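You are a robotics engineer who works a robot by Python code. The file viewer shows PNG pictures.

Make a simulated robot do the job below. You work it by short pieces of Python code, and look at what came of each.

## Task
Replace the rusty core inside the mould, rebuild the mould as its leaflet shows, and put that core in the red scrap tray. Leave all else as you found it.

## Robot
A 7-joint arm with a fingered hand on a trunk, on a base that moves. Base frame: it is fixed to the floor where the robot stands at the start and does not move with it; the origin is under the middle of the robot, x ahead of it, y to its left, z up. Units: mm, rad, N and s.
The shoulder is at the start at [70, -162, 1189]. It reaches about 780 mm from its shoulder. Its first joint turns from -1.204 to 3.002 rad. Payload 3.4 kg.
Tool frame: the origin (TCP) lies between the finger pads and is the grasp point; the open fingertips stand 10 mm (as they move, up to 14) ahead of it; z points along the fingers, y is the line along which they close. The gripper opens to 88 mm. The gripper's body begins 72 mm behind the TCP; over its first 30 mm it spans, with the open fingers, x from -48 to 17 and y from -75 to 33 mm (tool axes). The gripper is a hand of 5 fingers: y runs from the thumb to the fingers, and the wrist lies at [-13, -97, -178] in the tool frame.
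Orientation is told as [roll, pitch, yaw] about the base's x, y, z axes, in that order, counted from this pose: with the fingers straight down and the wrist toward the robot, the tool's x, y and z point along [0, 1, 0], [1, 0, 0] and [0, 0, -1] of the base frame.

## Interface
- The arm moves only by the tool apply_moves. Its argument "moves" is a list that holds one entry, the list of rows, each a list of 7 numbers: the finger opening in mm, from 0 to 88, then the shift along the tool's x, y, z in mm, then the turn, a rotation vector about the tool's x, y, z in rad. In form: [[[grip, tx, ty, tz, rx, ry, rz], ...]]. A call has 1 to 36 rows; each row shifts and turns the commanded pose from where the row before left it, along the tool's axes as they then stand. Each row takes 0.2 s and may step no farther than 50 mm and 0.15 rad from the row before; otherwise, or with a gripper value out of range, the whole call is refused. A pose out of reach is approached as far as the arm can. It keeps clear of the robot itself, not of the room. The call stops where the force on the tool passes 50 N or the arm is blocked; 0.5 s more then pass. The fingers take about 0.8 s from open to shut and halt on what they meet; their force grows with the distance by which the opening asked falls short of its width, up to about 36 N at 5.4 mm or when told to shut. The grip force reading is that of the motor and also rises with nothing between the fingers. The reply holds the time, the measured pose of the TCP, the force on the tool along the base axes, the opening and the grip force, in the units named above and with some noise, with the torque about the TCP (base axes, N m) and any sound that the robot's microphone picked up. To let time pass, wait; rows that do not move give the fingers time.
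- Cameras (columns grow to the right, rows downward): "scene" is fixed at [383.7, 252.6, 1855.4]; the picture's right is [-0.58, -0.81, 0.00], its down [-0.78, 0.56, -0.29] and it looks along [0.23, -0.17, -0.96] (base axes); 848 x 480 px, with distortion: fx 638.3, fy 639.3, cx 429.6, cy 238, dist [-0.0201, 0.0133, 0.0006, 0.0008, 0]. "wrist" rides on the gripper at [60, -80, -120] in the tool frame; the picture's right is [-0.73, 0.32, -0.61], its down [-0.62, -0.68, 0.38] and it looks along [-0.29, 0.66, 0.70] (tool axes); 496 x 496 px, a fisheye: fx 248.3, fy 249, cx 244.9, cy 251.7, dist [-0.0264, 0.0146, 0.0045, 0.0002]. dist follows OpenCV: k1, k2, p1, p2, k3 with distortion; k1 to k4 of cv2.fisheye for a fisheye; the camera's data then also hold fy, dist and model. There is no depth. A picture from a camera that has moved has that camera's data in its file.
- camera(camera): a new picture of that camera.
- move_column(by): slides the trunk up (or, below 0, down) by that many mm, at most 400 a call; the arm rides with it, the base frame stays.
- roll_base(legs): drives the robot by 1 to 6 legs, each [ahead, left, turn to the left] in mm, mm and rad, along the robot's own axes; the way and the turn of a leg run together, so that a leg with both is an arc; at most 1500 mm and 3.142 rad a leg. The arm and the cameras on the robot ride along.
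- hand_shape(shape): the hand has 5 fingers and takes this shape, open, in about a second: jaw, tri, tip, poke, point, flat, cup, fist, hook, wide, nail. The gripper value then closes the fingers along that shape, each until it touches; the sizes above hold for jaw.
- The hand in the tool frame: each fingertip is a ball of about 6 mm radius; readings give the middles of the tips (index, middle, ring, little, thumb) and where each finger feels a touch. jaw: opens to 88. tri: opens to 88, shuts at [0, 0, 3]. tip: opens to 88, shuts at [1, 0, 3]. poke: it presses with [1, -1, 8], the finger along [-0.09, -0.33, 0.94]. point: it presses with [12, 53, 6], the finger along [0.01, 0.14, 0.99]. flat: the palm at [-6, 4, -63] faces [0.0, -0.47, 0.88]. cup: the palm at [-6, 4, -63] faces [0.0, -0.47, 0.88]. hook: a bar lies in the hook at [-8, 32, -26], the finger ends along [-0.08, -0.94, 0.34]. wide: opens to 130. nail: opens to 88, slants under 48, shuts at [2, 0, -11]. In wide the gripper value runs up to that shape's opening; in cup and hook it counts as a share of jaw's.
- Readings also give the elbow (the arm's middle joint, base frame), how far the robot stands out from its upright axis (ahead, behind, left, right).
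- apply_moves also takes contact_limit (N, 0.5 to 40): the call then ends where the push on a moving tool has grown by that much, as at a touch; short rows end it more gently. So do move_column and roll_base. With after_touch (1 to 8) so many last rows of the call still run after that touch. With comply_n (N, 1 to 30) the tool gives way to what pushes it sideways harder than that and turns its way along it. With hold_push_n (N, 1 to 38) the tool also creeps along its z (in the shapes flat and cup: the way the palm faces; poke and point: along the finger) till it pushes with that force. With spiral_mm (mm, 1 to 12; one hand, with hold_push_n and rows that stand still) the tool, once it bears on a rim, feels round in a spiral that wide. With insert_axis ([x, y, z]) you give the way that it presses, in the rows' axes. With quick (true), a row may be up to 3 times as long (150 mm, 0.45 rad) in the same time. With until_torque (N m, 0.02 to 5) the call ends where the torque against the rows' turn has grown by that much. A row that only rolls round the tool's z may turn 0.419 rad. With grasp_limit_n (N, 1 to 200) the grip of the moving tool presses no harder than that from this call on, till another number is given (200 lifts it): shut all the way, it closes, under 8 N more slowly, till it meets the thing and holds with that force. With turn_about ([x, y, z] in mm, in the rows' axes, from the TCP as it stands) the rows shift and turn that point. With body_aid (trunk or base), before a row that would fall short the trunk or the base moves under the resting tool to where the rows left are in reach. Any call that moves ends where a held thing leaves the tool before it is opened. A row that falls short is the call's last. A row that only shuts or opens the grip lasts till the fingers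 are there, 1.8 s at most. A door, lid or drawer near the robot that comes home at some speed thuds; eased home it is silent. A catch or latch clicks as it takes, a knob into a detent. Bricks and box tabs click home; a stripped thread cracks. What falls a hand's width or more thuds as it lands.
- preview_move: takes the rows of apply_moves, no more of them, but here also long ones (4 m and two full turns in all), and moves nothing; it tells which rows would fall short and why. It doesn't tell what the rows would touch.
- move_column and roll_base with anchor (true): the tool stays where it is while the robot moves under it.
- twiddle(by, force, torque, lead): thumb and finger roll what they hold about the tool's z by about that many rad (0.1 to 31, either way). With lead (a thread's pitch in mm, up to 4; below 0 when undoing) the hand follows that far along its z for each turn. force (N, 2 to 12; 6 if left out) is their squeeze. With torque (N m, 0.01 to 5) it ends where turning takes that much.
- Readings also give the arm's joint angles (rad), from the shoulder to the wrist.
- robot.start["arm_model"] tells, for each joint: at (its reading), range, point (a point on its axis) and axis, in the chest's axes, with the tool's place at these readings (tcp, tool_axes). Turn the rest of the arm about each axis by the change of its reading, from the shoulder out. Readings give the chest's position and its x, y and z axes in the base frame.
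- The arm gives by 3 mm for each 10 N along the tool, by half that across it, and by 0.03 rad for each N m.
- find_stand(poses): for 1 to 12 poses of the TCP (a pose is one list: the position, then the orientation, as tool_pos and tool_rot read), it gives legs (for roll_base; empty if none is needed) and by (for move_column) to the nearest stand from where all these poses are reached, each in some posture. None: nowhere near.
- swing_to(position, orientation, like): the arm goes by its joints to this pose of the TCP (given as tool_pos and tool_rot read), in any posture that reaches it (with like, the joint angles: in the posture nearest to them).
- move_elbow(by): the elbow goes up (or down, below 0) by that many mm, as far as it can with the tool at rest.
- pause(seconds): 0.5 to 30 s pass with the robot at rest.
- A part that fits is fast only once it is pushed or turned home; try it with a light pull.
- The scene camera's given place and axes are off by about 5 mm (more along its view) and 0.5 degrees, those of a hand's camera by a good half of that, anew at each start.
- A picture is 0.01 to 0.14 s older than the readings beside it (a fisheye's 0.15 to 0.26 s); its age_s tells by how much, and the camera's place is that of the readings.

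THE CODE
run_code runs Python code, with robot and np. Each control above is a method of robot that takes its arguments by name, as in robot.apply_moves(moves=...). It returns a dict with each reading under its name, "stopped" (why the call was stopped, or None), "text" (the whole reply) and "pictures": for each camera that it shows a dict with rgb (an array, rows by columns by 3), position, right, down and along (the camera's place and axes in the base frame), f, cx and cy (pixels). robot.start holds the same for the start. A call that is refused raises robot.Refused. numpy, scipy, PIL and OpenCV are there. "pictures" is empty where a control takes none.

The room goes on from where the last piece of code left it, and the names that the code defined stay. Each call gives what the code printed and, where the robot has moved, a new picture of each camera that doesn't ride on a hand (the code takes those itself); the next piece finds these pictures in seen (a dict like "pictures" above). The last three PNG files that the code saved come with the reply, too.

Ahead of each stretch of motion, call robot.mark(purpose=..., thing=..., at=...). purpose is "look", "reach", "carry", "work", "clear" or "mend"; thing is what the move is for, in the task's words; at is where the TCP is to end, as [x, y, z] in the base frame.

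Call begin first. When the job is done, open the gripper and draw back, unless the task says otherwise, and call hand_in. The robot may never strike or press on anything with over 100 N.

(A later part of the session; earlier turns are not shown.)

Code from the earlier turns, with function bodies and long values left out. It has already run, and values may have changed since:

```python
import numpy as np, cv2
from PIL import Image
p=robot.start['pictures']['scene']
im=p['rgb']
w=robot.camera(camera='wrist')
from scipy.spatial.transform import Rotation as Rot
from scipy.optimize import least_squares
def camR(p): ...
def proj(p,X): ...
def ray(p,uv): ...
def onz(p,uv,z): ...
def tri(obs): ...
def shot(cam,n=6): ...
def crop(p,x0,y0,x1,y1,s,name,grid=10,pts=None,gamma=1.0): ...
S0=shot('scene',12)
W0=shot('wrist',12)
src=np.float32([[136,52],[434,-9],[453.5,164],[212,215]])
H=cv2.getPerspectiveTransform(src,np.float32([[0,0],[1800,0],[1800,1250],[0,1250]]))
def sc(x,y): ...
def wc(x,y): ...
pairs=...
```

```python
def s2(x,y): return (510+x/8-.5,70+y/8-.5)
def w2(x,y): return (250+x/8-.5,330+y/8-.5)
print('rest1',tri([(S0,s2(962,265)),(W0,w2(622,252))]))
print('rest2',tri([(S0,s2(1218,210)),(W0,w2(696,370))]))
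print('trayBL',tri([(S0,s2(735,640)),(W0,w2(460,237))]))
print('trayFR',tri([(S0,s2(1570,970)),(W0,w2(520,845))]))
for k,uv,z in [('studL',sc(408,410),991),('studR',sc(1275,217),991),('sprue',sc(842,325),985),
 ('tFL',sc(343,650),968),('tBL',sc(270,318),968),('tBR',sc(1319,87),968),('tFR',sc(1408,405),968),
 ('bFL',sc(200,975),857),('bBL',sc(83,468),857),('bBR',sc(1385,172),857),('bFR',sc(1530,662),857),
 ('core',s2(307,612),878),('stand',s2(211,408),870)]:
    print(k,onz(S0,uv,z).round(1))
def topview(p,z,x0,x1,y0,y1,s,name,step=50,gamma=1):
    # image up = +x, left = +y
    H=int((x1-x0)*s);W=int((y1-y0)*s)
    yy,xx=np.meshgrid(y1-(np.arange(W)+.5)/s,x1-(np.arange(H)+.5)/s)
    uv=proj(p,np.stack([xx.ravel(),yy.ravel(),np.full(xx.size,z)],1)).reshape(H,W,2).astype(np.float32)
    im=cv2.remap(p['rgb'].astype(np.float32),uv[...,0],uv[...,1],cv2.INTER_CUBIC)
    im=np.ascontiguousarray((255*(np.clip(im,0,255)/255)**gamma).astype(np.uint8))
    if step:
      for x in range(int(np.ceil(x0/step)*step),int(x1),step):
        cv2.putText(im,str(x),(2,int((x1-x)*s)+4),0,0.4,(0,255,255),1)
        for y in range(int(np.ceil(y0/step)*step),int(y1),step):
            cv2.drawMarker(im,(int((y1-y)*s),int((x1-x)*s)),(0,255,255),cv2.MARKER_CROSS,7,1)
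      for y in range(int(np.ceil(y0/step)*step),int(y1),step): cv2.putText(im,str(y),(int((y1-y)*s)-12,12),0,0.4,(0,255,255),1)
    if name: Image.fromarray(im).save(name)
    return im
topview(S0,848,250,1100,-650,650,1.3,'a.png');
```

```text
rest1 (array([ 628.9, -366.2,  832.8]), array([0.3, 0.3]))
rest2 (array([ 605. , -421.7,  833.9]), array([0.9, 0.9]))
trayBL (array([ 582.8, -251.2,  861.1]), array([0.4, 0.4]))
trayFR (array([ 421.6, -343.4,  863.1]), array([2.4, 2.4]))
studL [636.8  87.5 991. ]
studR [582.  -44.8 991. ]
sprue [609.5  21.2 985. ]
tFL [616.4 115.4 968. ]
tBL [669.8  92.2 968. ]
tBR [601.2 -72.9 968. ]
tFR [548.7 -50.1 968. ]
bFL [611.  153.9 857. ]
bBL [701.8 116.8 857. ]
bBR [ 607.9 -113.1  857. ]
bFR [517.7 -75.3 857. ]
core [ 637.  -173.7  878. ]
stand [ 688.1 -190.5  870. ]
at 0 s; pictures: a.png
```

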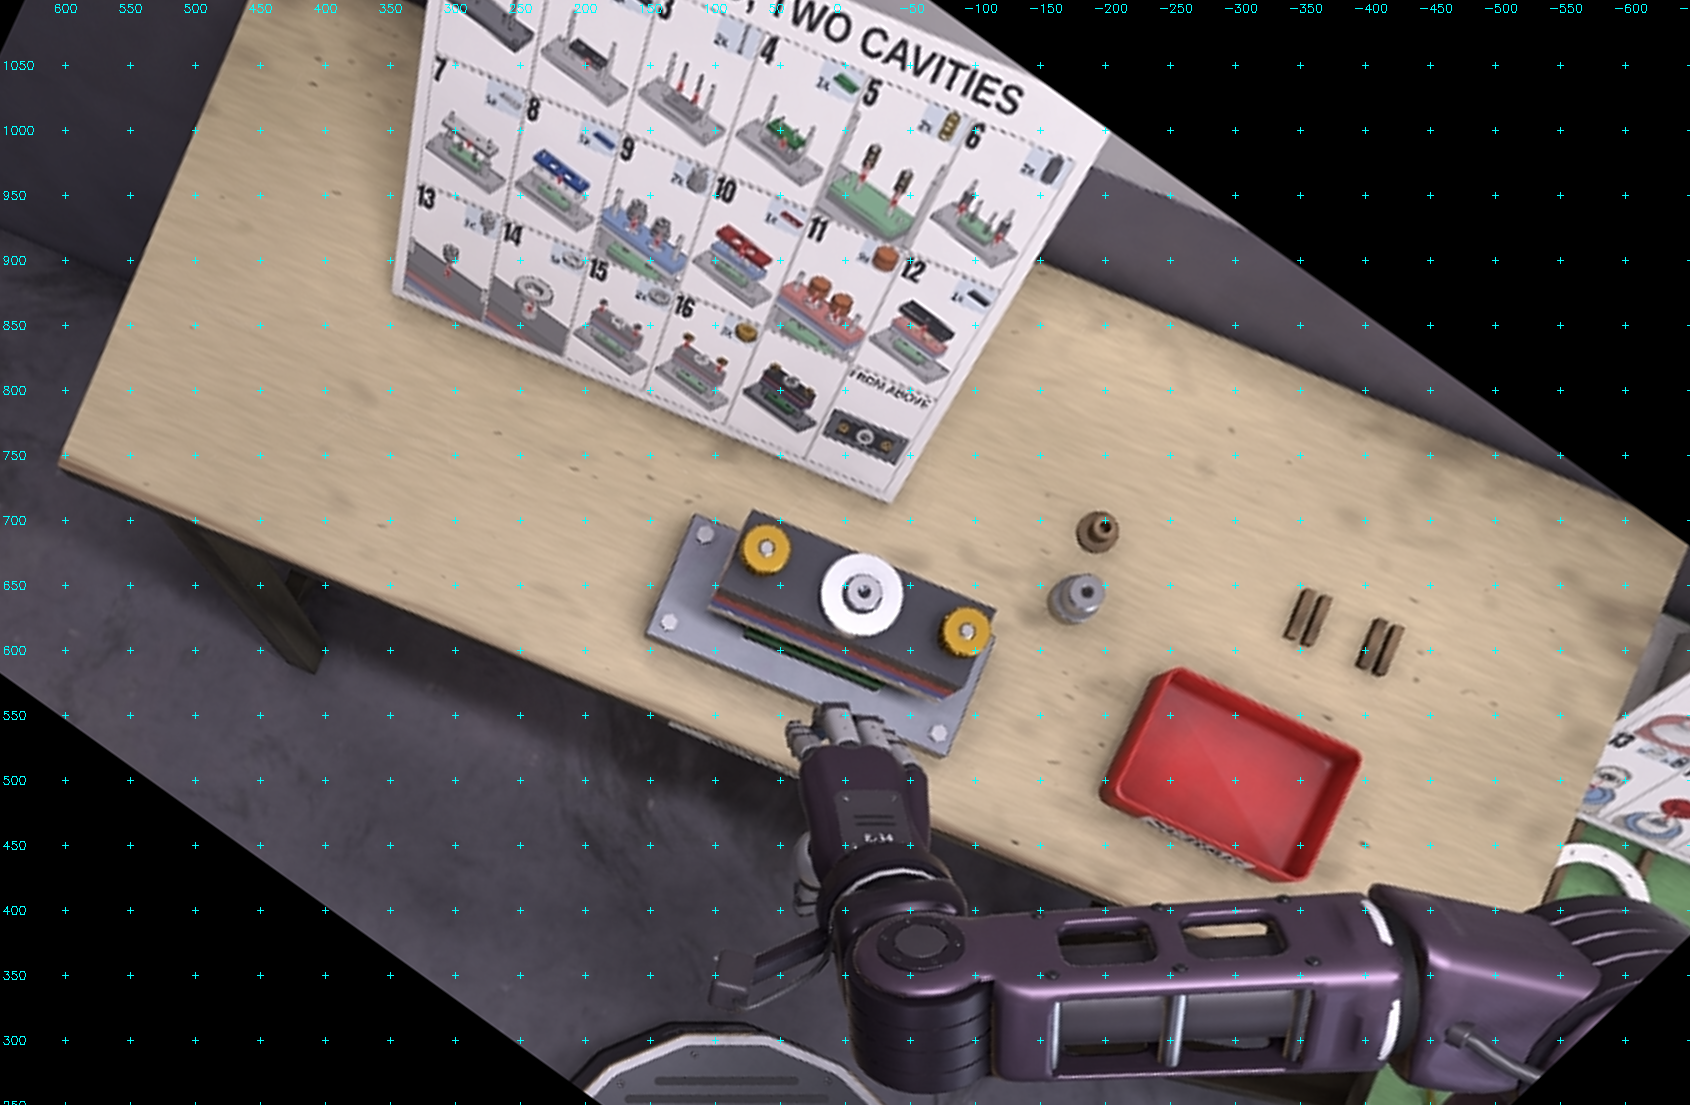

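```python
AM=robot.start['arm_model']
q0=np.array(AM['at']);QR=np.array(AM['range']);PT=np.array(AM['point']);AX=np.array(AM['axis']);AX/=np.linalg.norm(AX,axis=1)[:,None]
R0=np.array([[0,1,0],[1,0,0],[0,0,-1.]]).T
def rod(a,t):
    K=np.array([[0,-a[2],a[1]],[a[2],0,-a[0]],[-a[1],a[0],0]]);return np.eye(3)+np.sin(t)*K+(1-np.cos(t))*K@K
def fk(q):
    R=np.eye(3);t=np.zeros(3);pts=[]
    for i in range(7):
        pts.append(R@PT[i]+t)
        Ri=rod(AX[i],q[i]-q0[i]); t=R@(PT[i]-Ri@PT[i])+t; R=R@Ri
    return R@np.array(AM['tcp'])+t,R@np.array(AM['tool_axes']).T,pts
def Rof(rpy): return Rot.from_euler('xyz',rpy).as_matrix()@R0
def rpyof(R): return Rot.from_matrix(R@R0.T).as_euler('xyz')
YAW=-0.393
E1=np.array([np.cos(YAW),np.sin(YAW),0]);E2=np.array([-np.sin(YAW),np.cos(YAW),0]);EZ=np.array([0,0,1.])
M=np.array([609.4,22.5,0])
def T(a,b,z): return M+a*E1+b*E2+z*EZ
def toT(p): p=np.array(p)-M; return np.array([p@E1,p@E2,p[2]])
def ik(pos,yaw,base,hd,zc,qi=q0):
    Rc=Rot.from_euler('z',hd).as_matrix(); p=Rc.T@(pos-np.array([base[0],base[1],zc])); Rt=Rc.T@Rof([0,0,yaw])
    mid=QR.mean(1);half=(QR[:,1]-QR[:,0])/2
    def f(q):
        a,R,_=fk(q); return np.r_[(a-p),300*Rot.from_matrix(R@Rt.T).as_rotvec(),1.0*((q-mid)/half)**3]
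    s=least_squares(f,np.clip(qi,QR[:,0]+.02,QR[:,1]-.02),bounds=(QR[:,0],QR[:,1]),max_nfev=40)
    return s.x,np.linalg.norm(s.fun[:6]),np.min(np.minimum(s.x-QR[:,0],QR[:,1]-s.x))
tg=[(0,72,985),(0,-72,985),(0,0,1050),(0,0,940),(-50,240,855),(45,240,855),(45,240,1030),(100,-169,865),(25,-332,870),(-40,-175,855)]
import time;t0=time.time()
for (a,b,hd,zc) in [(-555,-253,0,1189),(-470,0,YAW,1189),(-470,100,YAW,1189),(-470,100,YAW,1260),(-470,0,0,1189),(-470,0,0,1260),(-420,100,YAW,1260),(-470,170,YAW,1260)]:
    B=T(a,b,0); out=[]
    for t in tg:
        q,e,m=ik(T(*t),YAW,B,hd,zc); out.append('%.2f'%m if e<1.5 else 'X%.0f'%e)
    print(a,b,hd,zc,out)
print(time.time()-t0)
im=crop(W0,125,255,215,365,9,None,grid=0)
Image.fromarray(im).rotate(55,expand=True,resample=Image.BICUBIC).save('a.png')
```

```text
-555 -253 0 1189 ['0.20', '0.25', '0.25', '0.28', 'X106', 'X138', 'X121', '0.44', '0.34', '0.22']
-470 0 -0.393 1189 ['0.31', '0.28', '0.33', '0.29', '0.00', 'X2', '0.00', '0.45', '0.58', '0.14']
-470 100 -0.393 1189 ['0.25', '0.26', '0.28', '0.25', '0.19', '0.25', '0.30', '0.60', '0.16', '0.25']
-470 100 -0.393 1260 ['0.26', '0.28', '0.26', '0.24', '0.17', '0.26', '0.25', '0.48', '0.19', '0.09']
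-470 0 0 1189 ['0.20', '0.03', '0.15', '0.12', '0.20', '0.21', '0.21', '0.36', '0.49', 'X5']
-470 0 0 1260 ['0.17', '0.07', '0.13', '0.10', '0.18', '0.29', '0.27', '0.19', '0.00', 'X5']
-420 100 -0.393 1260 ['0.20', '0.15', '0.10', '0.14', '0.09', '0.24', '0.26', '0.32', '0.42', '0.03']
-470 170 -0.393 1260 ['0.24', '0.39', '0.26', '0.26', '0.18', '0.34', '0.28', '0.49', 'X29', '0.21']
16.172569036483765
at 0 s; pictures: a.png
```

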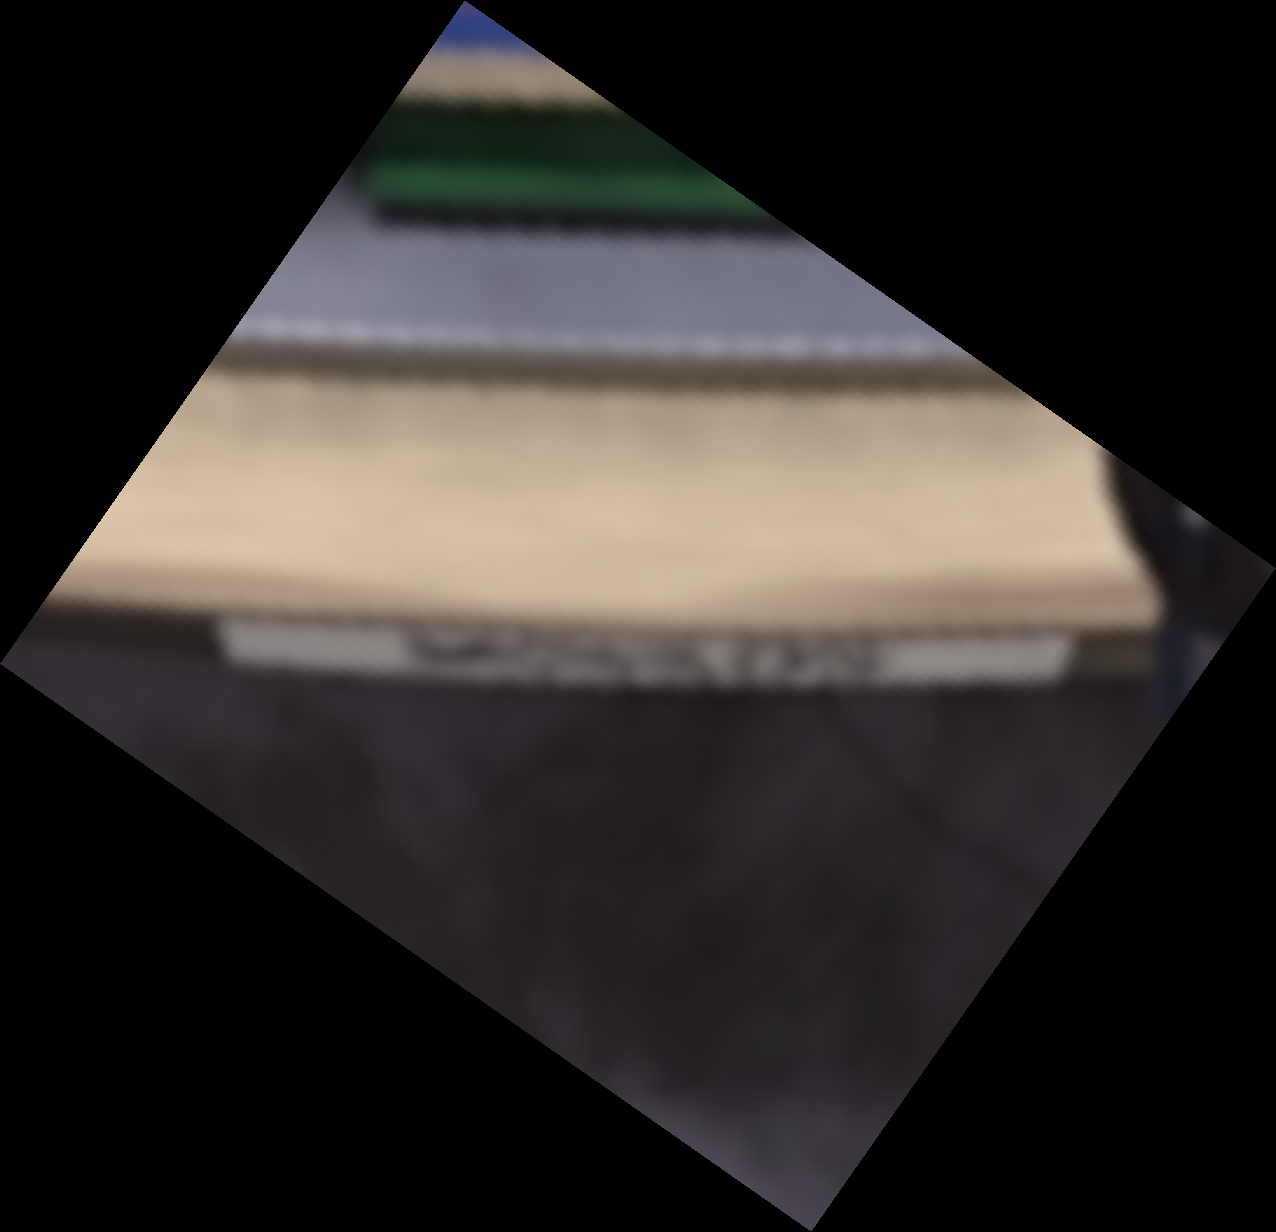

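```python
LOG=[]
def rd(r,full=False):
    global L
    L=r
    p=np.array(r['tool_pos'])
    print('t',r['time_s'],'T',toT(p).round(1),'rot',r['tool_rot'],'F',r['contact_force'],'tq',r['torque'],'w',r['width'],'gf',r['gripper_force'],'stop',r['stopped'])
    ex=[l for l in r['text'].split('\n') if not any(l.startswith(k) for k in ['time_s','tool_pos','tool_rot','contact_force','torque:','width','gripper_force','shape','fingertips','joint angles','elbow','trunk travel','robot x','stands out','chest '])]
    if ex: print('   ',ex)
    if full: print(r['text'])
    return r
B=T(-470,100,0)
# arc leg: displacement = rot(turn/2)*leg*sinc
th=YAW
leg=Rot.from_euler('z',-th/2).apply(B)/np.sinc(th/2/np.pi)
print(B,leg)
robot.mark(purpose='reach',thing='left nut of the mould',at=T(0,72,982).tolist())
rd(robot.roll_base(legs=[[float(leg[0]),float(leg[1]),th]]),True)
W1=shot('wrist',8)
crop(W1,0,0,496,496,2,'a.png',grid=50);
```

```text
[213.52690564 294.86830425   0.        ] [152.82993191 333.02135957   0.        ]
t 2.7 T [ -20.4  181.9 1106.3] rot [0.003, 0.002, -0.402] F [0.0, 0.4, -0.5] tq [0.0, 0.01, -0.01] w 87.5 gf 0.2 stop None
time_s: 2.7
tool_pos: [660.2, 198.3, 1106.3]
tool_rot: [0.003, 0.002, -0.402]
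contact_force: [0.0, 0.4, -0.5]
torque: [0.0, 0.01, -0.01]
width: 87.5
gripper_force: 0.2
shape: jaw
fingertips: [[4.7, 48.9, 1.8], [-9.7, 50.2, 3.3], [-23.7, 49.6, -0.1], [-36.1, 47.4, -16.7], [-0.4, -49.8, 1.4]]
joint angles: [2.093, 0.143, -1.768, 1.892, -1.756, 1.407, -1.365]
elbow: [458.5, -9.3, 1338.3]
trunk travel left (down, up): [-675.0, 265.0]
robot x, y, heading: [212.8, 288.9, -0.4]
stands out: [512.0, 261.0, 261.0, 261.0]
chest position: [213.0, 288.3, 1188.6]
chest axes: [[0.9207, -0.3903, -0.001], [0.3903, 0.9207, 0.0003], [0.0008, -0.0006, 1.0]]
at 3 s; pictures: scene, a.png
```

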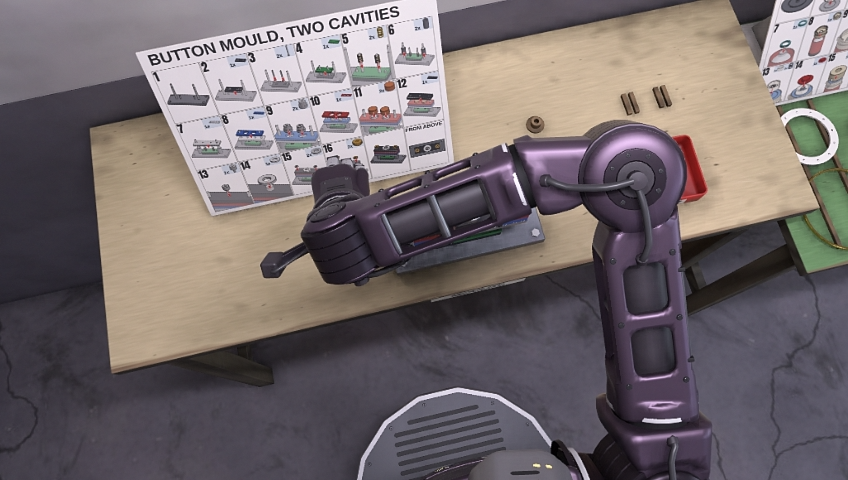

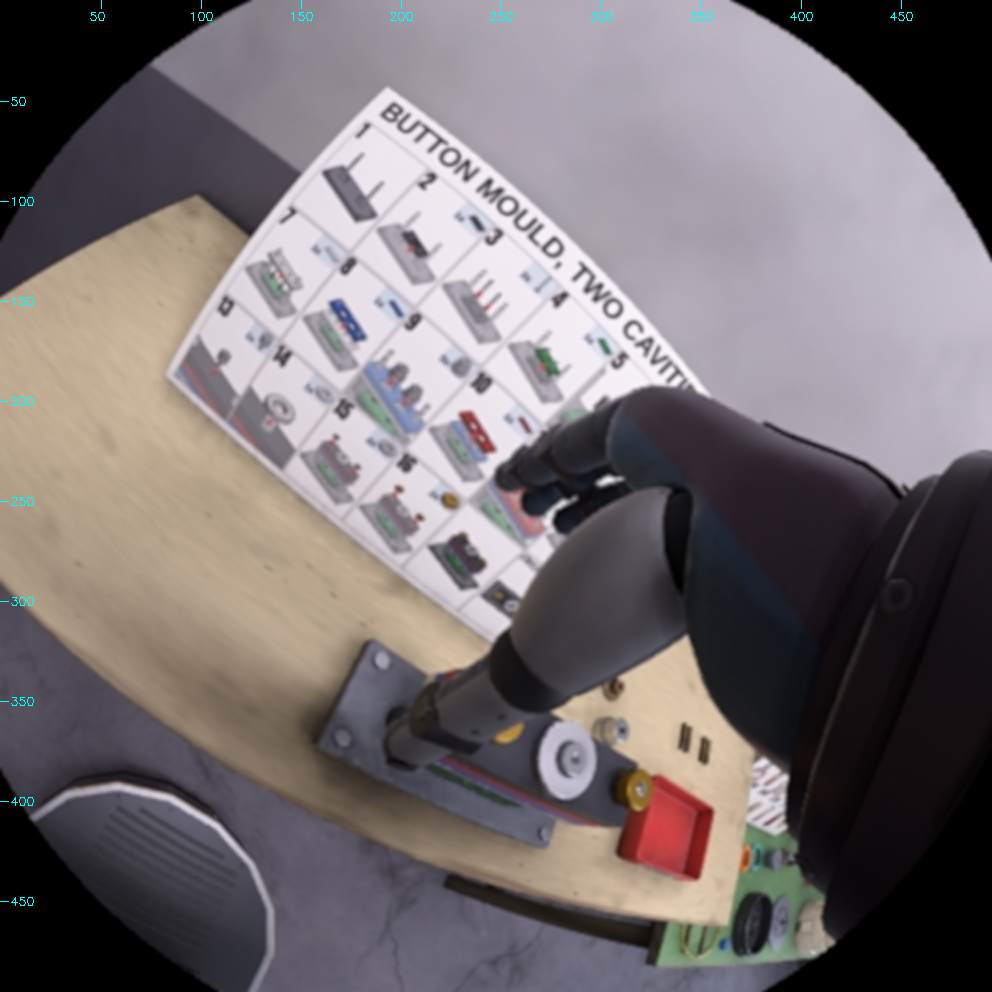

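```python
crop(W1,150,310,370,450,8,'a.png',gamma=0.8)
crop(W1,70,30,370,330,5,'b.png',grid=20)
crop(W0,150,40,380,240,7,'c.png',grid=20);
```

```text
at 3 s; pictures: a.png, b.png, c.png
```

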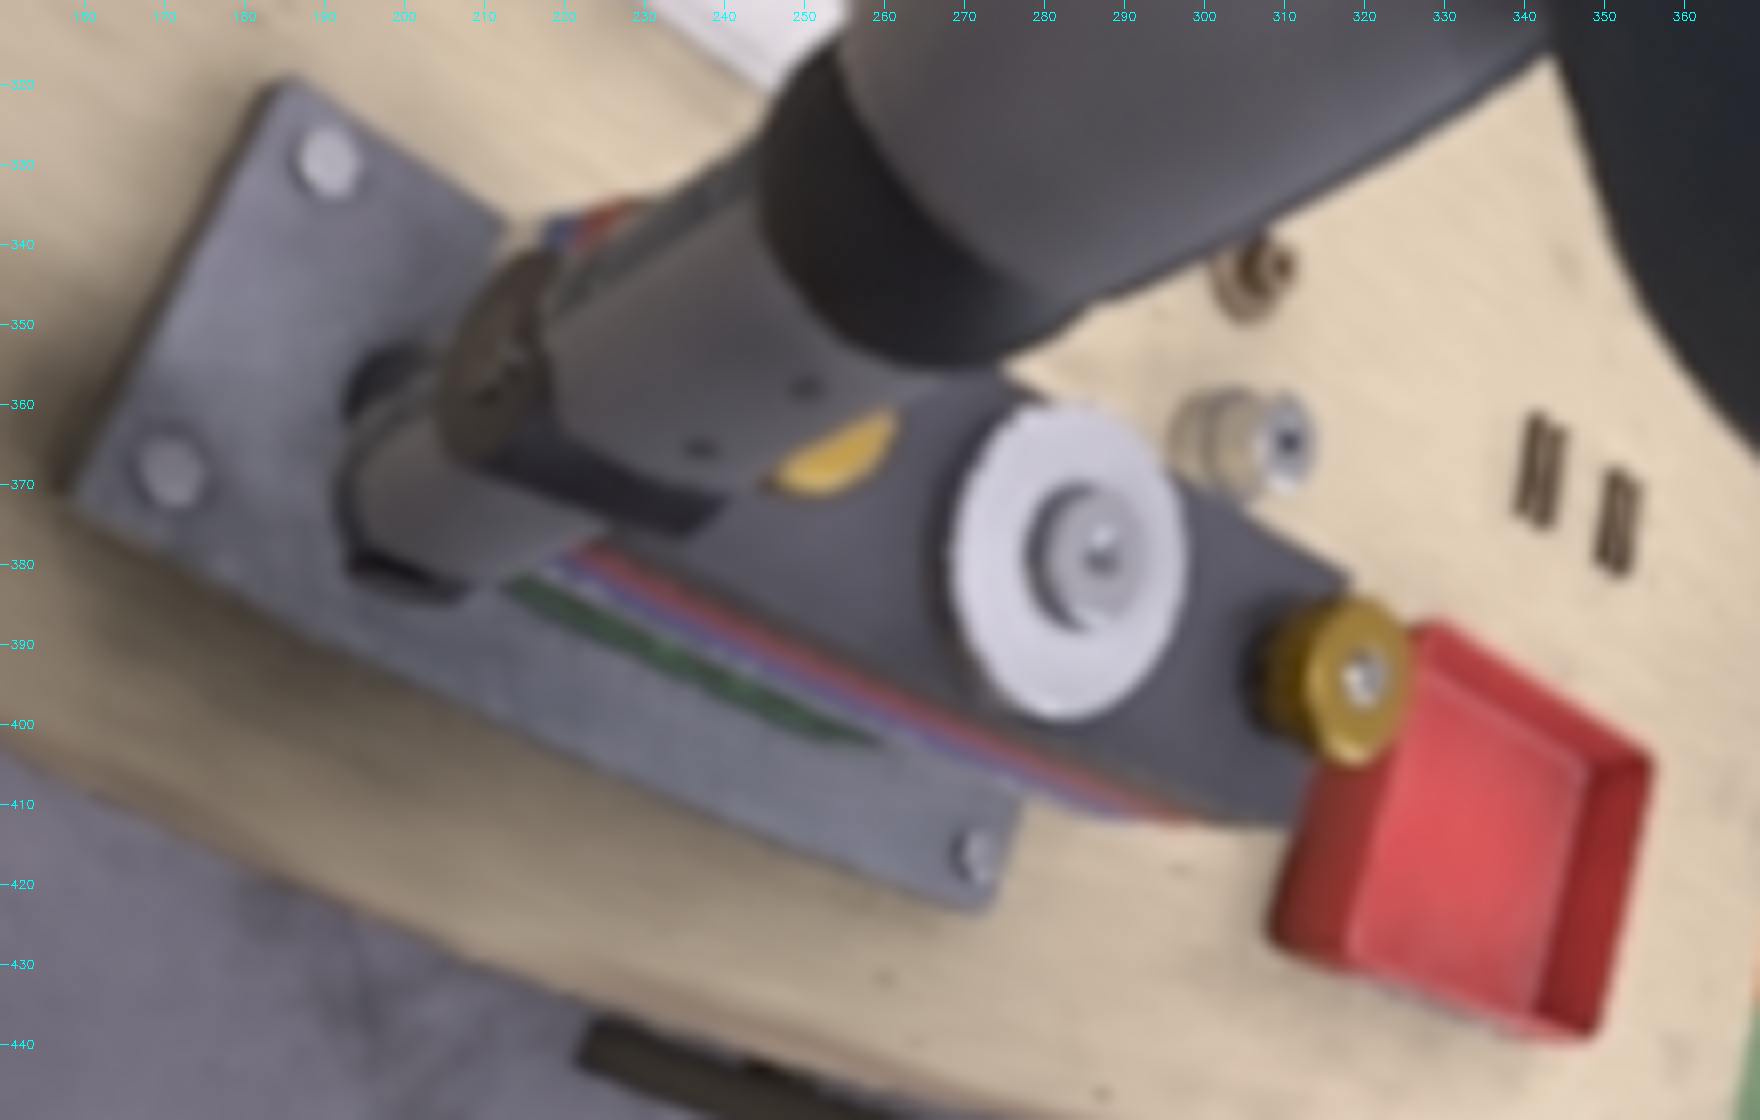

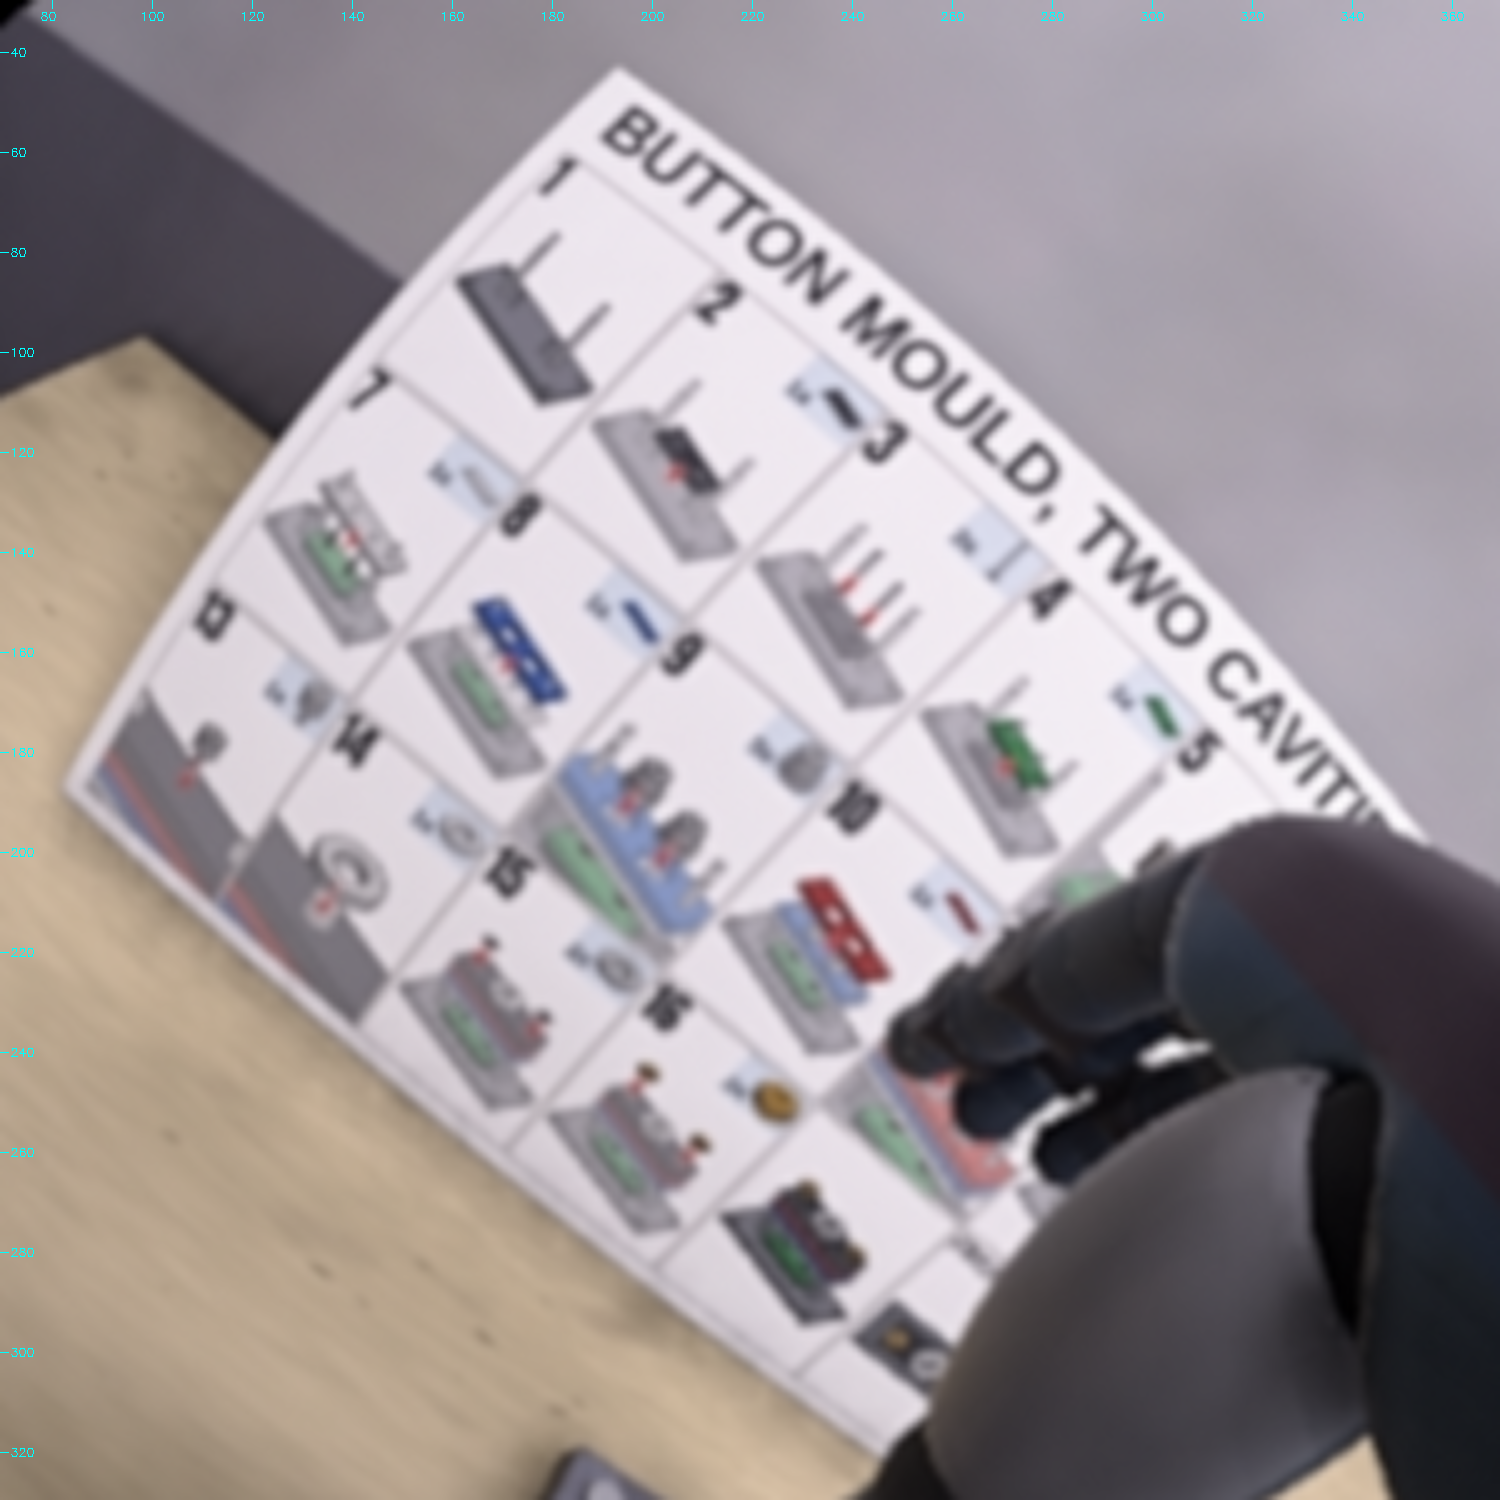

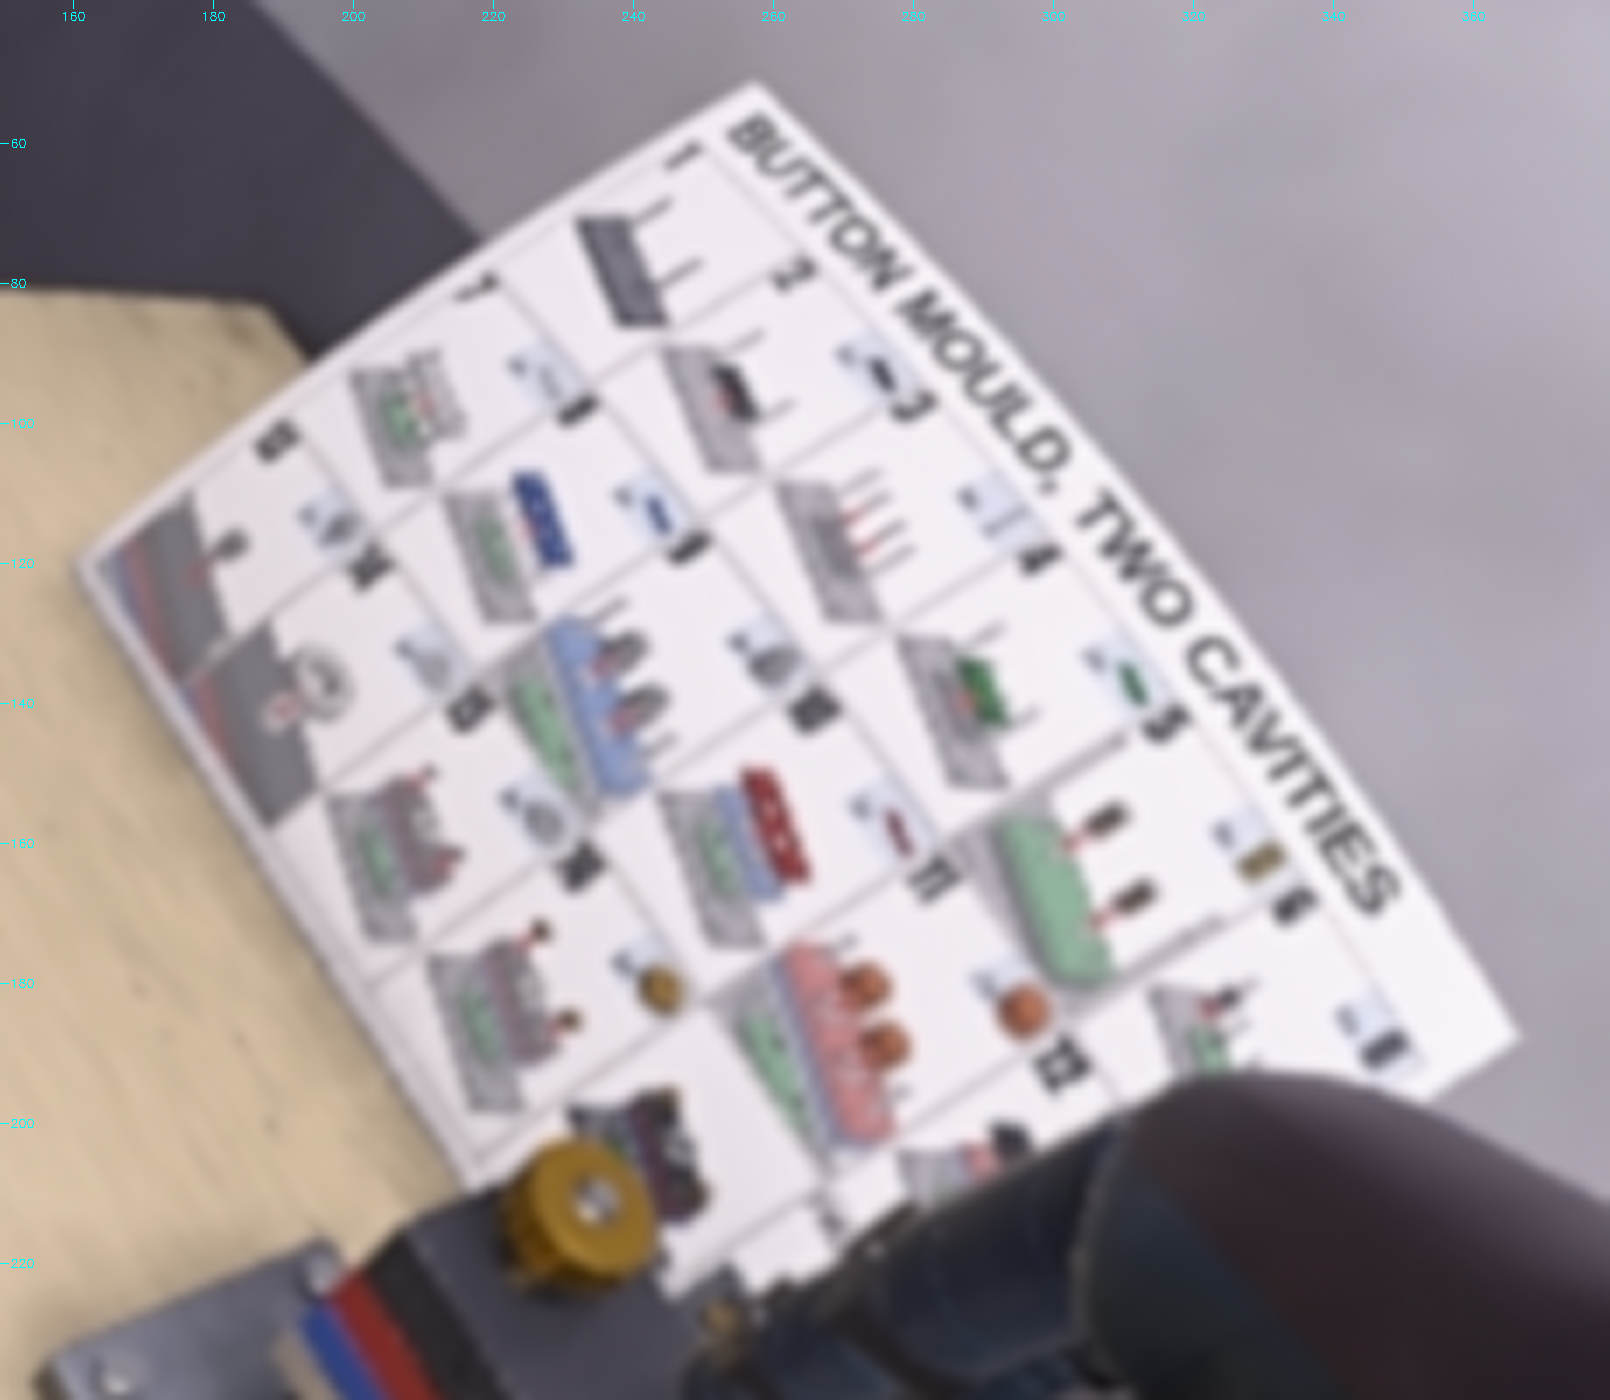

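```python
def cv(x0,y0,s): return lambda x,y:(x0+x/s-.5,y0+y/s-.5)
sl=cv(120,0,5);w1l=cv(70,30,5);w0l=cv(150,40,7);w1m=cv(150,310,8)
VIEWS={'S0':S0,'W0':W0,'W1':W1}
OBS=[]
def add(name,**k):
    for v,uv in k.items(): OBS.append((name,v,np.array(uv,float)))
add('lTL',S0=sl(78,263),W1=w1l(618,66),W0=w0l(756,81))
add('lBL',S0=sl(463,1080),W1=w1l(63,790),W0=w0l(76,570))
add('gold',S0=sl(1186,712),W1=w1l(775,1102),W0=w0l(661,989))
add('green',S0=sl(1070,208),W1=w1l(1161,716),W0=w0l(1133,684))
add('blue',S0=sl(694,565),W1=w1l(640,621),W0=w0l(657,512))
add('red',S0=sl(1133,476),W1=w1l(962,913),W0=w0l(898,833))
add('black',S0=sl(602,300),W1=w1l(842,406),W0=w0l(881,372))
add('copper',S0=sl(1347,430),W0=w0l(1024,1010))
add('boltBL',S0=sc(168,508),W1=w1m(328,160))
add('boltFL',S0=sc(255,882),W1=w1m(172,472),W0=wc(213,378))
add('boltFR',S0=sc(1446,606),W1=w1m(977,858))
add('studR',S0=sc(1275,217),W1=w1m(1365,677))
add('studL',S0=sc(408,410),W0=wc(762,170))
add('sprue',S0=sc(842,325),W1=w1m(1102,558))
add('core',S0=s2(307,612),W1=w1m(1291,441))
add('stand',S0=s2(211,408),W1=w1m(1276,266))
add('rest1',S0=s2(962,265),W1=w1m(1541,470),W0=w2(622,252))
add('rest2',S0=s2(1218,210),W1=w1m(1618,522),W0=w2(696,370))
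add('topBR',S0=sc(1319,87),W1=w1m(1353,578))
add('topFL',S0=sc(343,650),W0=wc(540,205))
add('baseFL',S0=sc(200,975),W0=wc(138,358))
def corr(p,d):
    R=camR(p); q=dict(p); q['position']=p['position']+R.T@d[:3]
    R2=Rot.from_rotvec(d[3:6]).as_matrix()@R
    q['right'],q['down'],q['along']=R2; return q
CW=np.zeros(6);CS=np.zeros(6)
def cams(x):
    out={}
    for k,p in VIEWS.items():
        q=corr(p,x[6:12] if p['model']!='fisheye' else x[:6])
        if k=='W0':
            Rz=Rot.from_euler('z',x[14]).as_matrix()
            q['position']=Rz@q['position']+[x[12],x[13],0]
            for a in ['right','down','along']: q[a]=Rz@q[a]
        out[k]=q
    return out
EXTRA=[]
def bundle(odo=3.):
    global CW,CS,PTS,CAM
    names=sorted(set(o[0] for o in OBS))
    X0=np.array([tri([(VIEWS[v],uv) for n,v,uv in OBS if n==m])[0] for m in names])
    sig=np.r_[[3]*3,[.005]*3,5,5,10,[.009]*3,odo,odo,odo/600]
    def f(x):
        C=cams(x);X=x[15:].reshape(-1,3);r=[]
        for n,v,uv in OBS: r.append((proj(C[v],X[names.index(n)])[0]-uv)/0.4)
        P=dict(zip(names,X))
        return np.r_[np.concatenate(r),x[:15]/sig,[v for e in EXTRA for v in np.atleast_1d(e(x,P))]]
    s=least_squares(f,np.r_[np.zeros(15),X0.ravel()],x_scale=np.r_[sig,np.ones(X0.size)],loss='soft_l1')
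    CW=s.x[:6];CS=s.x[6:12];CAM=cams(s.x);PTS=dict(zip(names,s.x[15:].reshape(-1,3)))
    cov=np.sqrt(np.diag(np.linalg.inv(s.jac.T@s.jac)))
    print('CW',CW.round(4),'CS',CS.round(4),'odo',s.x[12:15].round(4),'rms',np.sqrt(np.mean(s.fun[:2*len(OBS)]**2))*.4)
    for i,n in enumerate(names): print(n,toT(PTS[n]).round(1),cov[15+3*i:18+3*i].round(1),[ (v,np.round(proj(CAM[v],PTS[n])[0]-uv,1).tolist()) for m,v,uv in OBS if m==n and np.abs(proj(CAM[v],PTS[n])[0]-uv).max()>.7])
EXTRA+= [lambda x,P:(P['studL'][2]-P['studR'][2])/.3,lambda x,P:(P['boltFL'][2]-P['boltFR'][2])/.3,lambda x,P:(P['boltFL'][2]-P['boltBL'][2])/.3,lambda x,P:(P['rest1'][2]-P['rest2'][2])/.3,lambda x,P:(P['topFL'][2]-P['topBR'][2])/.3]
bundle()
```

```text
CW [ 1.2727e+00 -2.8490e-01  2.0346e+00 -2.9000e-03 -4.0000e-04  5.0000e-04] CS [-1.90500e+00  4.25070e+00 -1.35919e+01 -9.00000e-04  4.80000e-03
 -2.70000e-03] odo [ 0.8425  1.2832 -0.0018] rms 0.20399370295808827
baseFL [-50.4 130.2 855.7] [3.4 3.4 6.5] []
black [ 250.3  280.8 1075.5] [5.2 3.5 4.5] []
blue [205.8 281.1 998.8] [4.9 3.5 5.1] []
boltBL [ 35.8 116.6 861.3] [3.3 3.4 6. ] []
boltFL [-37.6 116.7 861.2] [3.2 3.3 5.9] [('W0', [0.9, -0.2])]
boltFR [ -37.8 -106.7  861.2] [3.7 4.5 6. ] []
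copper [204.8  78.5 998. ] [4.2 3.9 5.1] []
core [ 101.8 -167.6  872.5] [3.7 5.6 6.3] []
gold [160.9 146.6 921.8] [4.  3.5 5.6] []
green [ 249.2  145.2 1074.3] [4.7 3.7 4.5] []
lBL [122.1 413.9 846.6] [4.9 4.3 7.3] []
lTL [ 271.6  412.6 1110.6] [6.1 3.9 4.4] []
red [205.2 145.7 997.4] [4.3 3.6 5. ] []
rest1 [ 162.1 -343.9  841.3] [4.2 7.7 6.9] []
rest2 [ 161.9 -404.5  841.3] [4.3 8.4 6.9] []
sprue [ -1.9   5.1 986.7] [3.2 3.7 4.9] []
stand [ 161.8 -167.   852.4] [3.9 5.9 6.7] []
studL [ -1.4  77.8 992.6] [3.2 3.3 4.8] []
studR [ -2.  -67.1 992.6] [3.3 4.2 4.8] []
topBR [ 26.8 -86.  969.2] [3.3 4.4 5.1] []
topFL [-30.9  95.1 969.2] [3.3 3.3 5.1] [('W0', [-0.7, -0.2])]
at 3 s; pictures: none, as the robot has not moved
```

```python
np.set_printoptions(suppress=True,linewidth=150)
def pose(r=None):
    r=r or L; return np.array(r['tool_pos'],float),Rof(r['tool_rot'])
G=88.
def rows_to(wps,rpy=None,grip=None,vmax=45,blend=25,start=None,ease=True,gspan=(0,1)):
    """rows along rounded polyline through base-frame waypoints"""
    p0,Ra=start or pose()
    Rb=Ra if rpy is None else Rof(rpy)
    P=[p0]+[np.array(w,float) for w in wps]
    pts=[P[0]]
    for i in range(1,len(P)-1):
        a,b,c=P[i-1],P[i],P[i+1]
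        bl=blend[i-1] if hasattr(blend,'__len__') else blend
        d=min(bl,np.linalg.norm(b-a)*(.5 if i>1 else .9),np.linalg.norm(c-b)*(.5 if i<len(P)-2 else .9))
        s=b+(a-b)/np.linalg.norm(a-b)*d;e=b+(c-b)/np.linalg.norm(c-b)*d
        for t in np.linspace(0,1,12): pts.append((1-t)**2*s+2*t*(1-t)*b+t*t*e)
    pts.append(P[-1]);pts=np.array(pts)
    sl_=np.r_[0,np.cumsum(np.linalg.norm(np.diff(pts,axis=0),axis=1)+1e-9)];Ltot=sl_[-1]
    rv=Rot.from_matrix(Ra.T@Rb).as_rotvec();ang=np.linalg.norm(rv)
    n=1
    while True:
        w=np.minimum(np.minimum(np.arange(n)+1,n-np.arange(n)),3.) if ease else np.ones(n)
        w=w/w.sum()
        if w.max()*Ltot<=vmax and w.max()*ang<=.13: break
        n+=1
    fr=np.cumsum(w);rows=[];pp,Rp=p0,Ra
    g1=G if grip is None else grip
    for f in fr:
        p=np.array([np.interp(f*Ltot,sl_,pts[:,k]) for k in range(3)]);R=Ra@Rot.from_rotvec(rv*f).as_matrix()
        gf=np.clip((f-gspan[0])/(gspan[1]-gspan[0]),0,1)
        rows.append([float(G+(g1-G)*gf)]+(Rp.T@(p-pp)).tolist()+Rot.from_matrix(Rp.T@R).as_rotvec().tolist());pp,Rp=p,R
    return rows
def run(rows,**k):
    global G
    r=robot.apply_moves(moves=[rows],**k);G=rows[-1][0];return rd(r)
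def go(wps,rpy=None,grip=None,vmax=45,blend=25,ease=True,gspan=(0,1),**k):
    rows=rows_to(wps,rpy,grip,vmax,blend,ease=ease,gspan=gspan)
    return run(rows,**k)
def mark(p,t,at): robot.mark(purpose=p,thing=t,at=[float(v) for v in at])
DN=[0,0,YAW]
mark('reach','left nut of the mould',T(-1.4,77.8,983))
rd(robot.hand_shape(shape='tip'));print(L['fingertips'])
go([T(-1.4,77.8,1050),T(-1.4,77.8,1020)],DN,grip=56)
print(L['fingertips'],L['joint angles'])
W2=shot('wrist',8);r2=L
crop(W2,0,0,496,496,2,'a.png',grid=50)
crop(W2,160,230,360,430,8,'b.png',gamma=.75);
```

```text
t 3.6 T [ -20.6  181.6 1106.5] rot [0.003, 0.002, -0.402] F [-0.2, 0.0, 0.0] tq [0.02, -0.05, -0.04] w 83.1 gf 0.0 stop None
[[-0.5, 48.3, 2.0], [-7.8, -2.9, -35.1], [-21.0, -6.2, -43.2], [-30.5, -7.1, -47.2], [-0.4, -49.8, 1.4]]
t 6.0 T [  -1.8   75.3 1023.3] rot [-0.003, 0.001, -0.39] F [0.8, 0.3, 0.0] tq [-0.02, -0.04, 0.0] w 54.5 gf 0.0 stop None
    ["joints allow a turn about the tool's z of: [1.571, -0.873]"]
[[0.3, 32.3, 2.5], [-8.9, -4.0, -39.0], [-21.2, -5.9, -45.4], [-30.4, -6.9, -52.0], [-0.7, -34.4, 1.8]] [2.086, 0.391, -2.108, 2.128, -2.014, 1.154, -1.288]
at 6 s; pictures: scene, a.png, b.png
```

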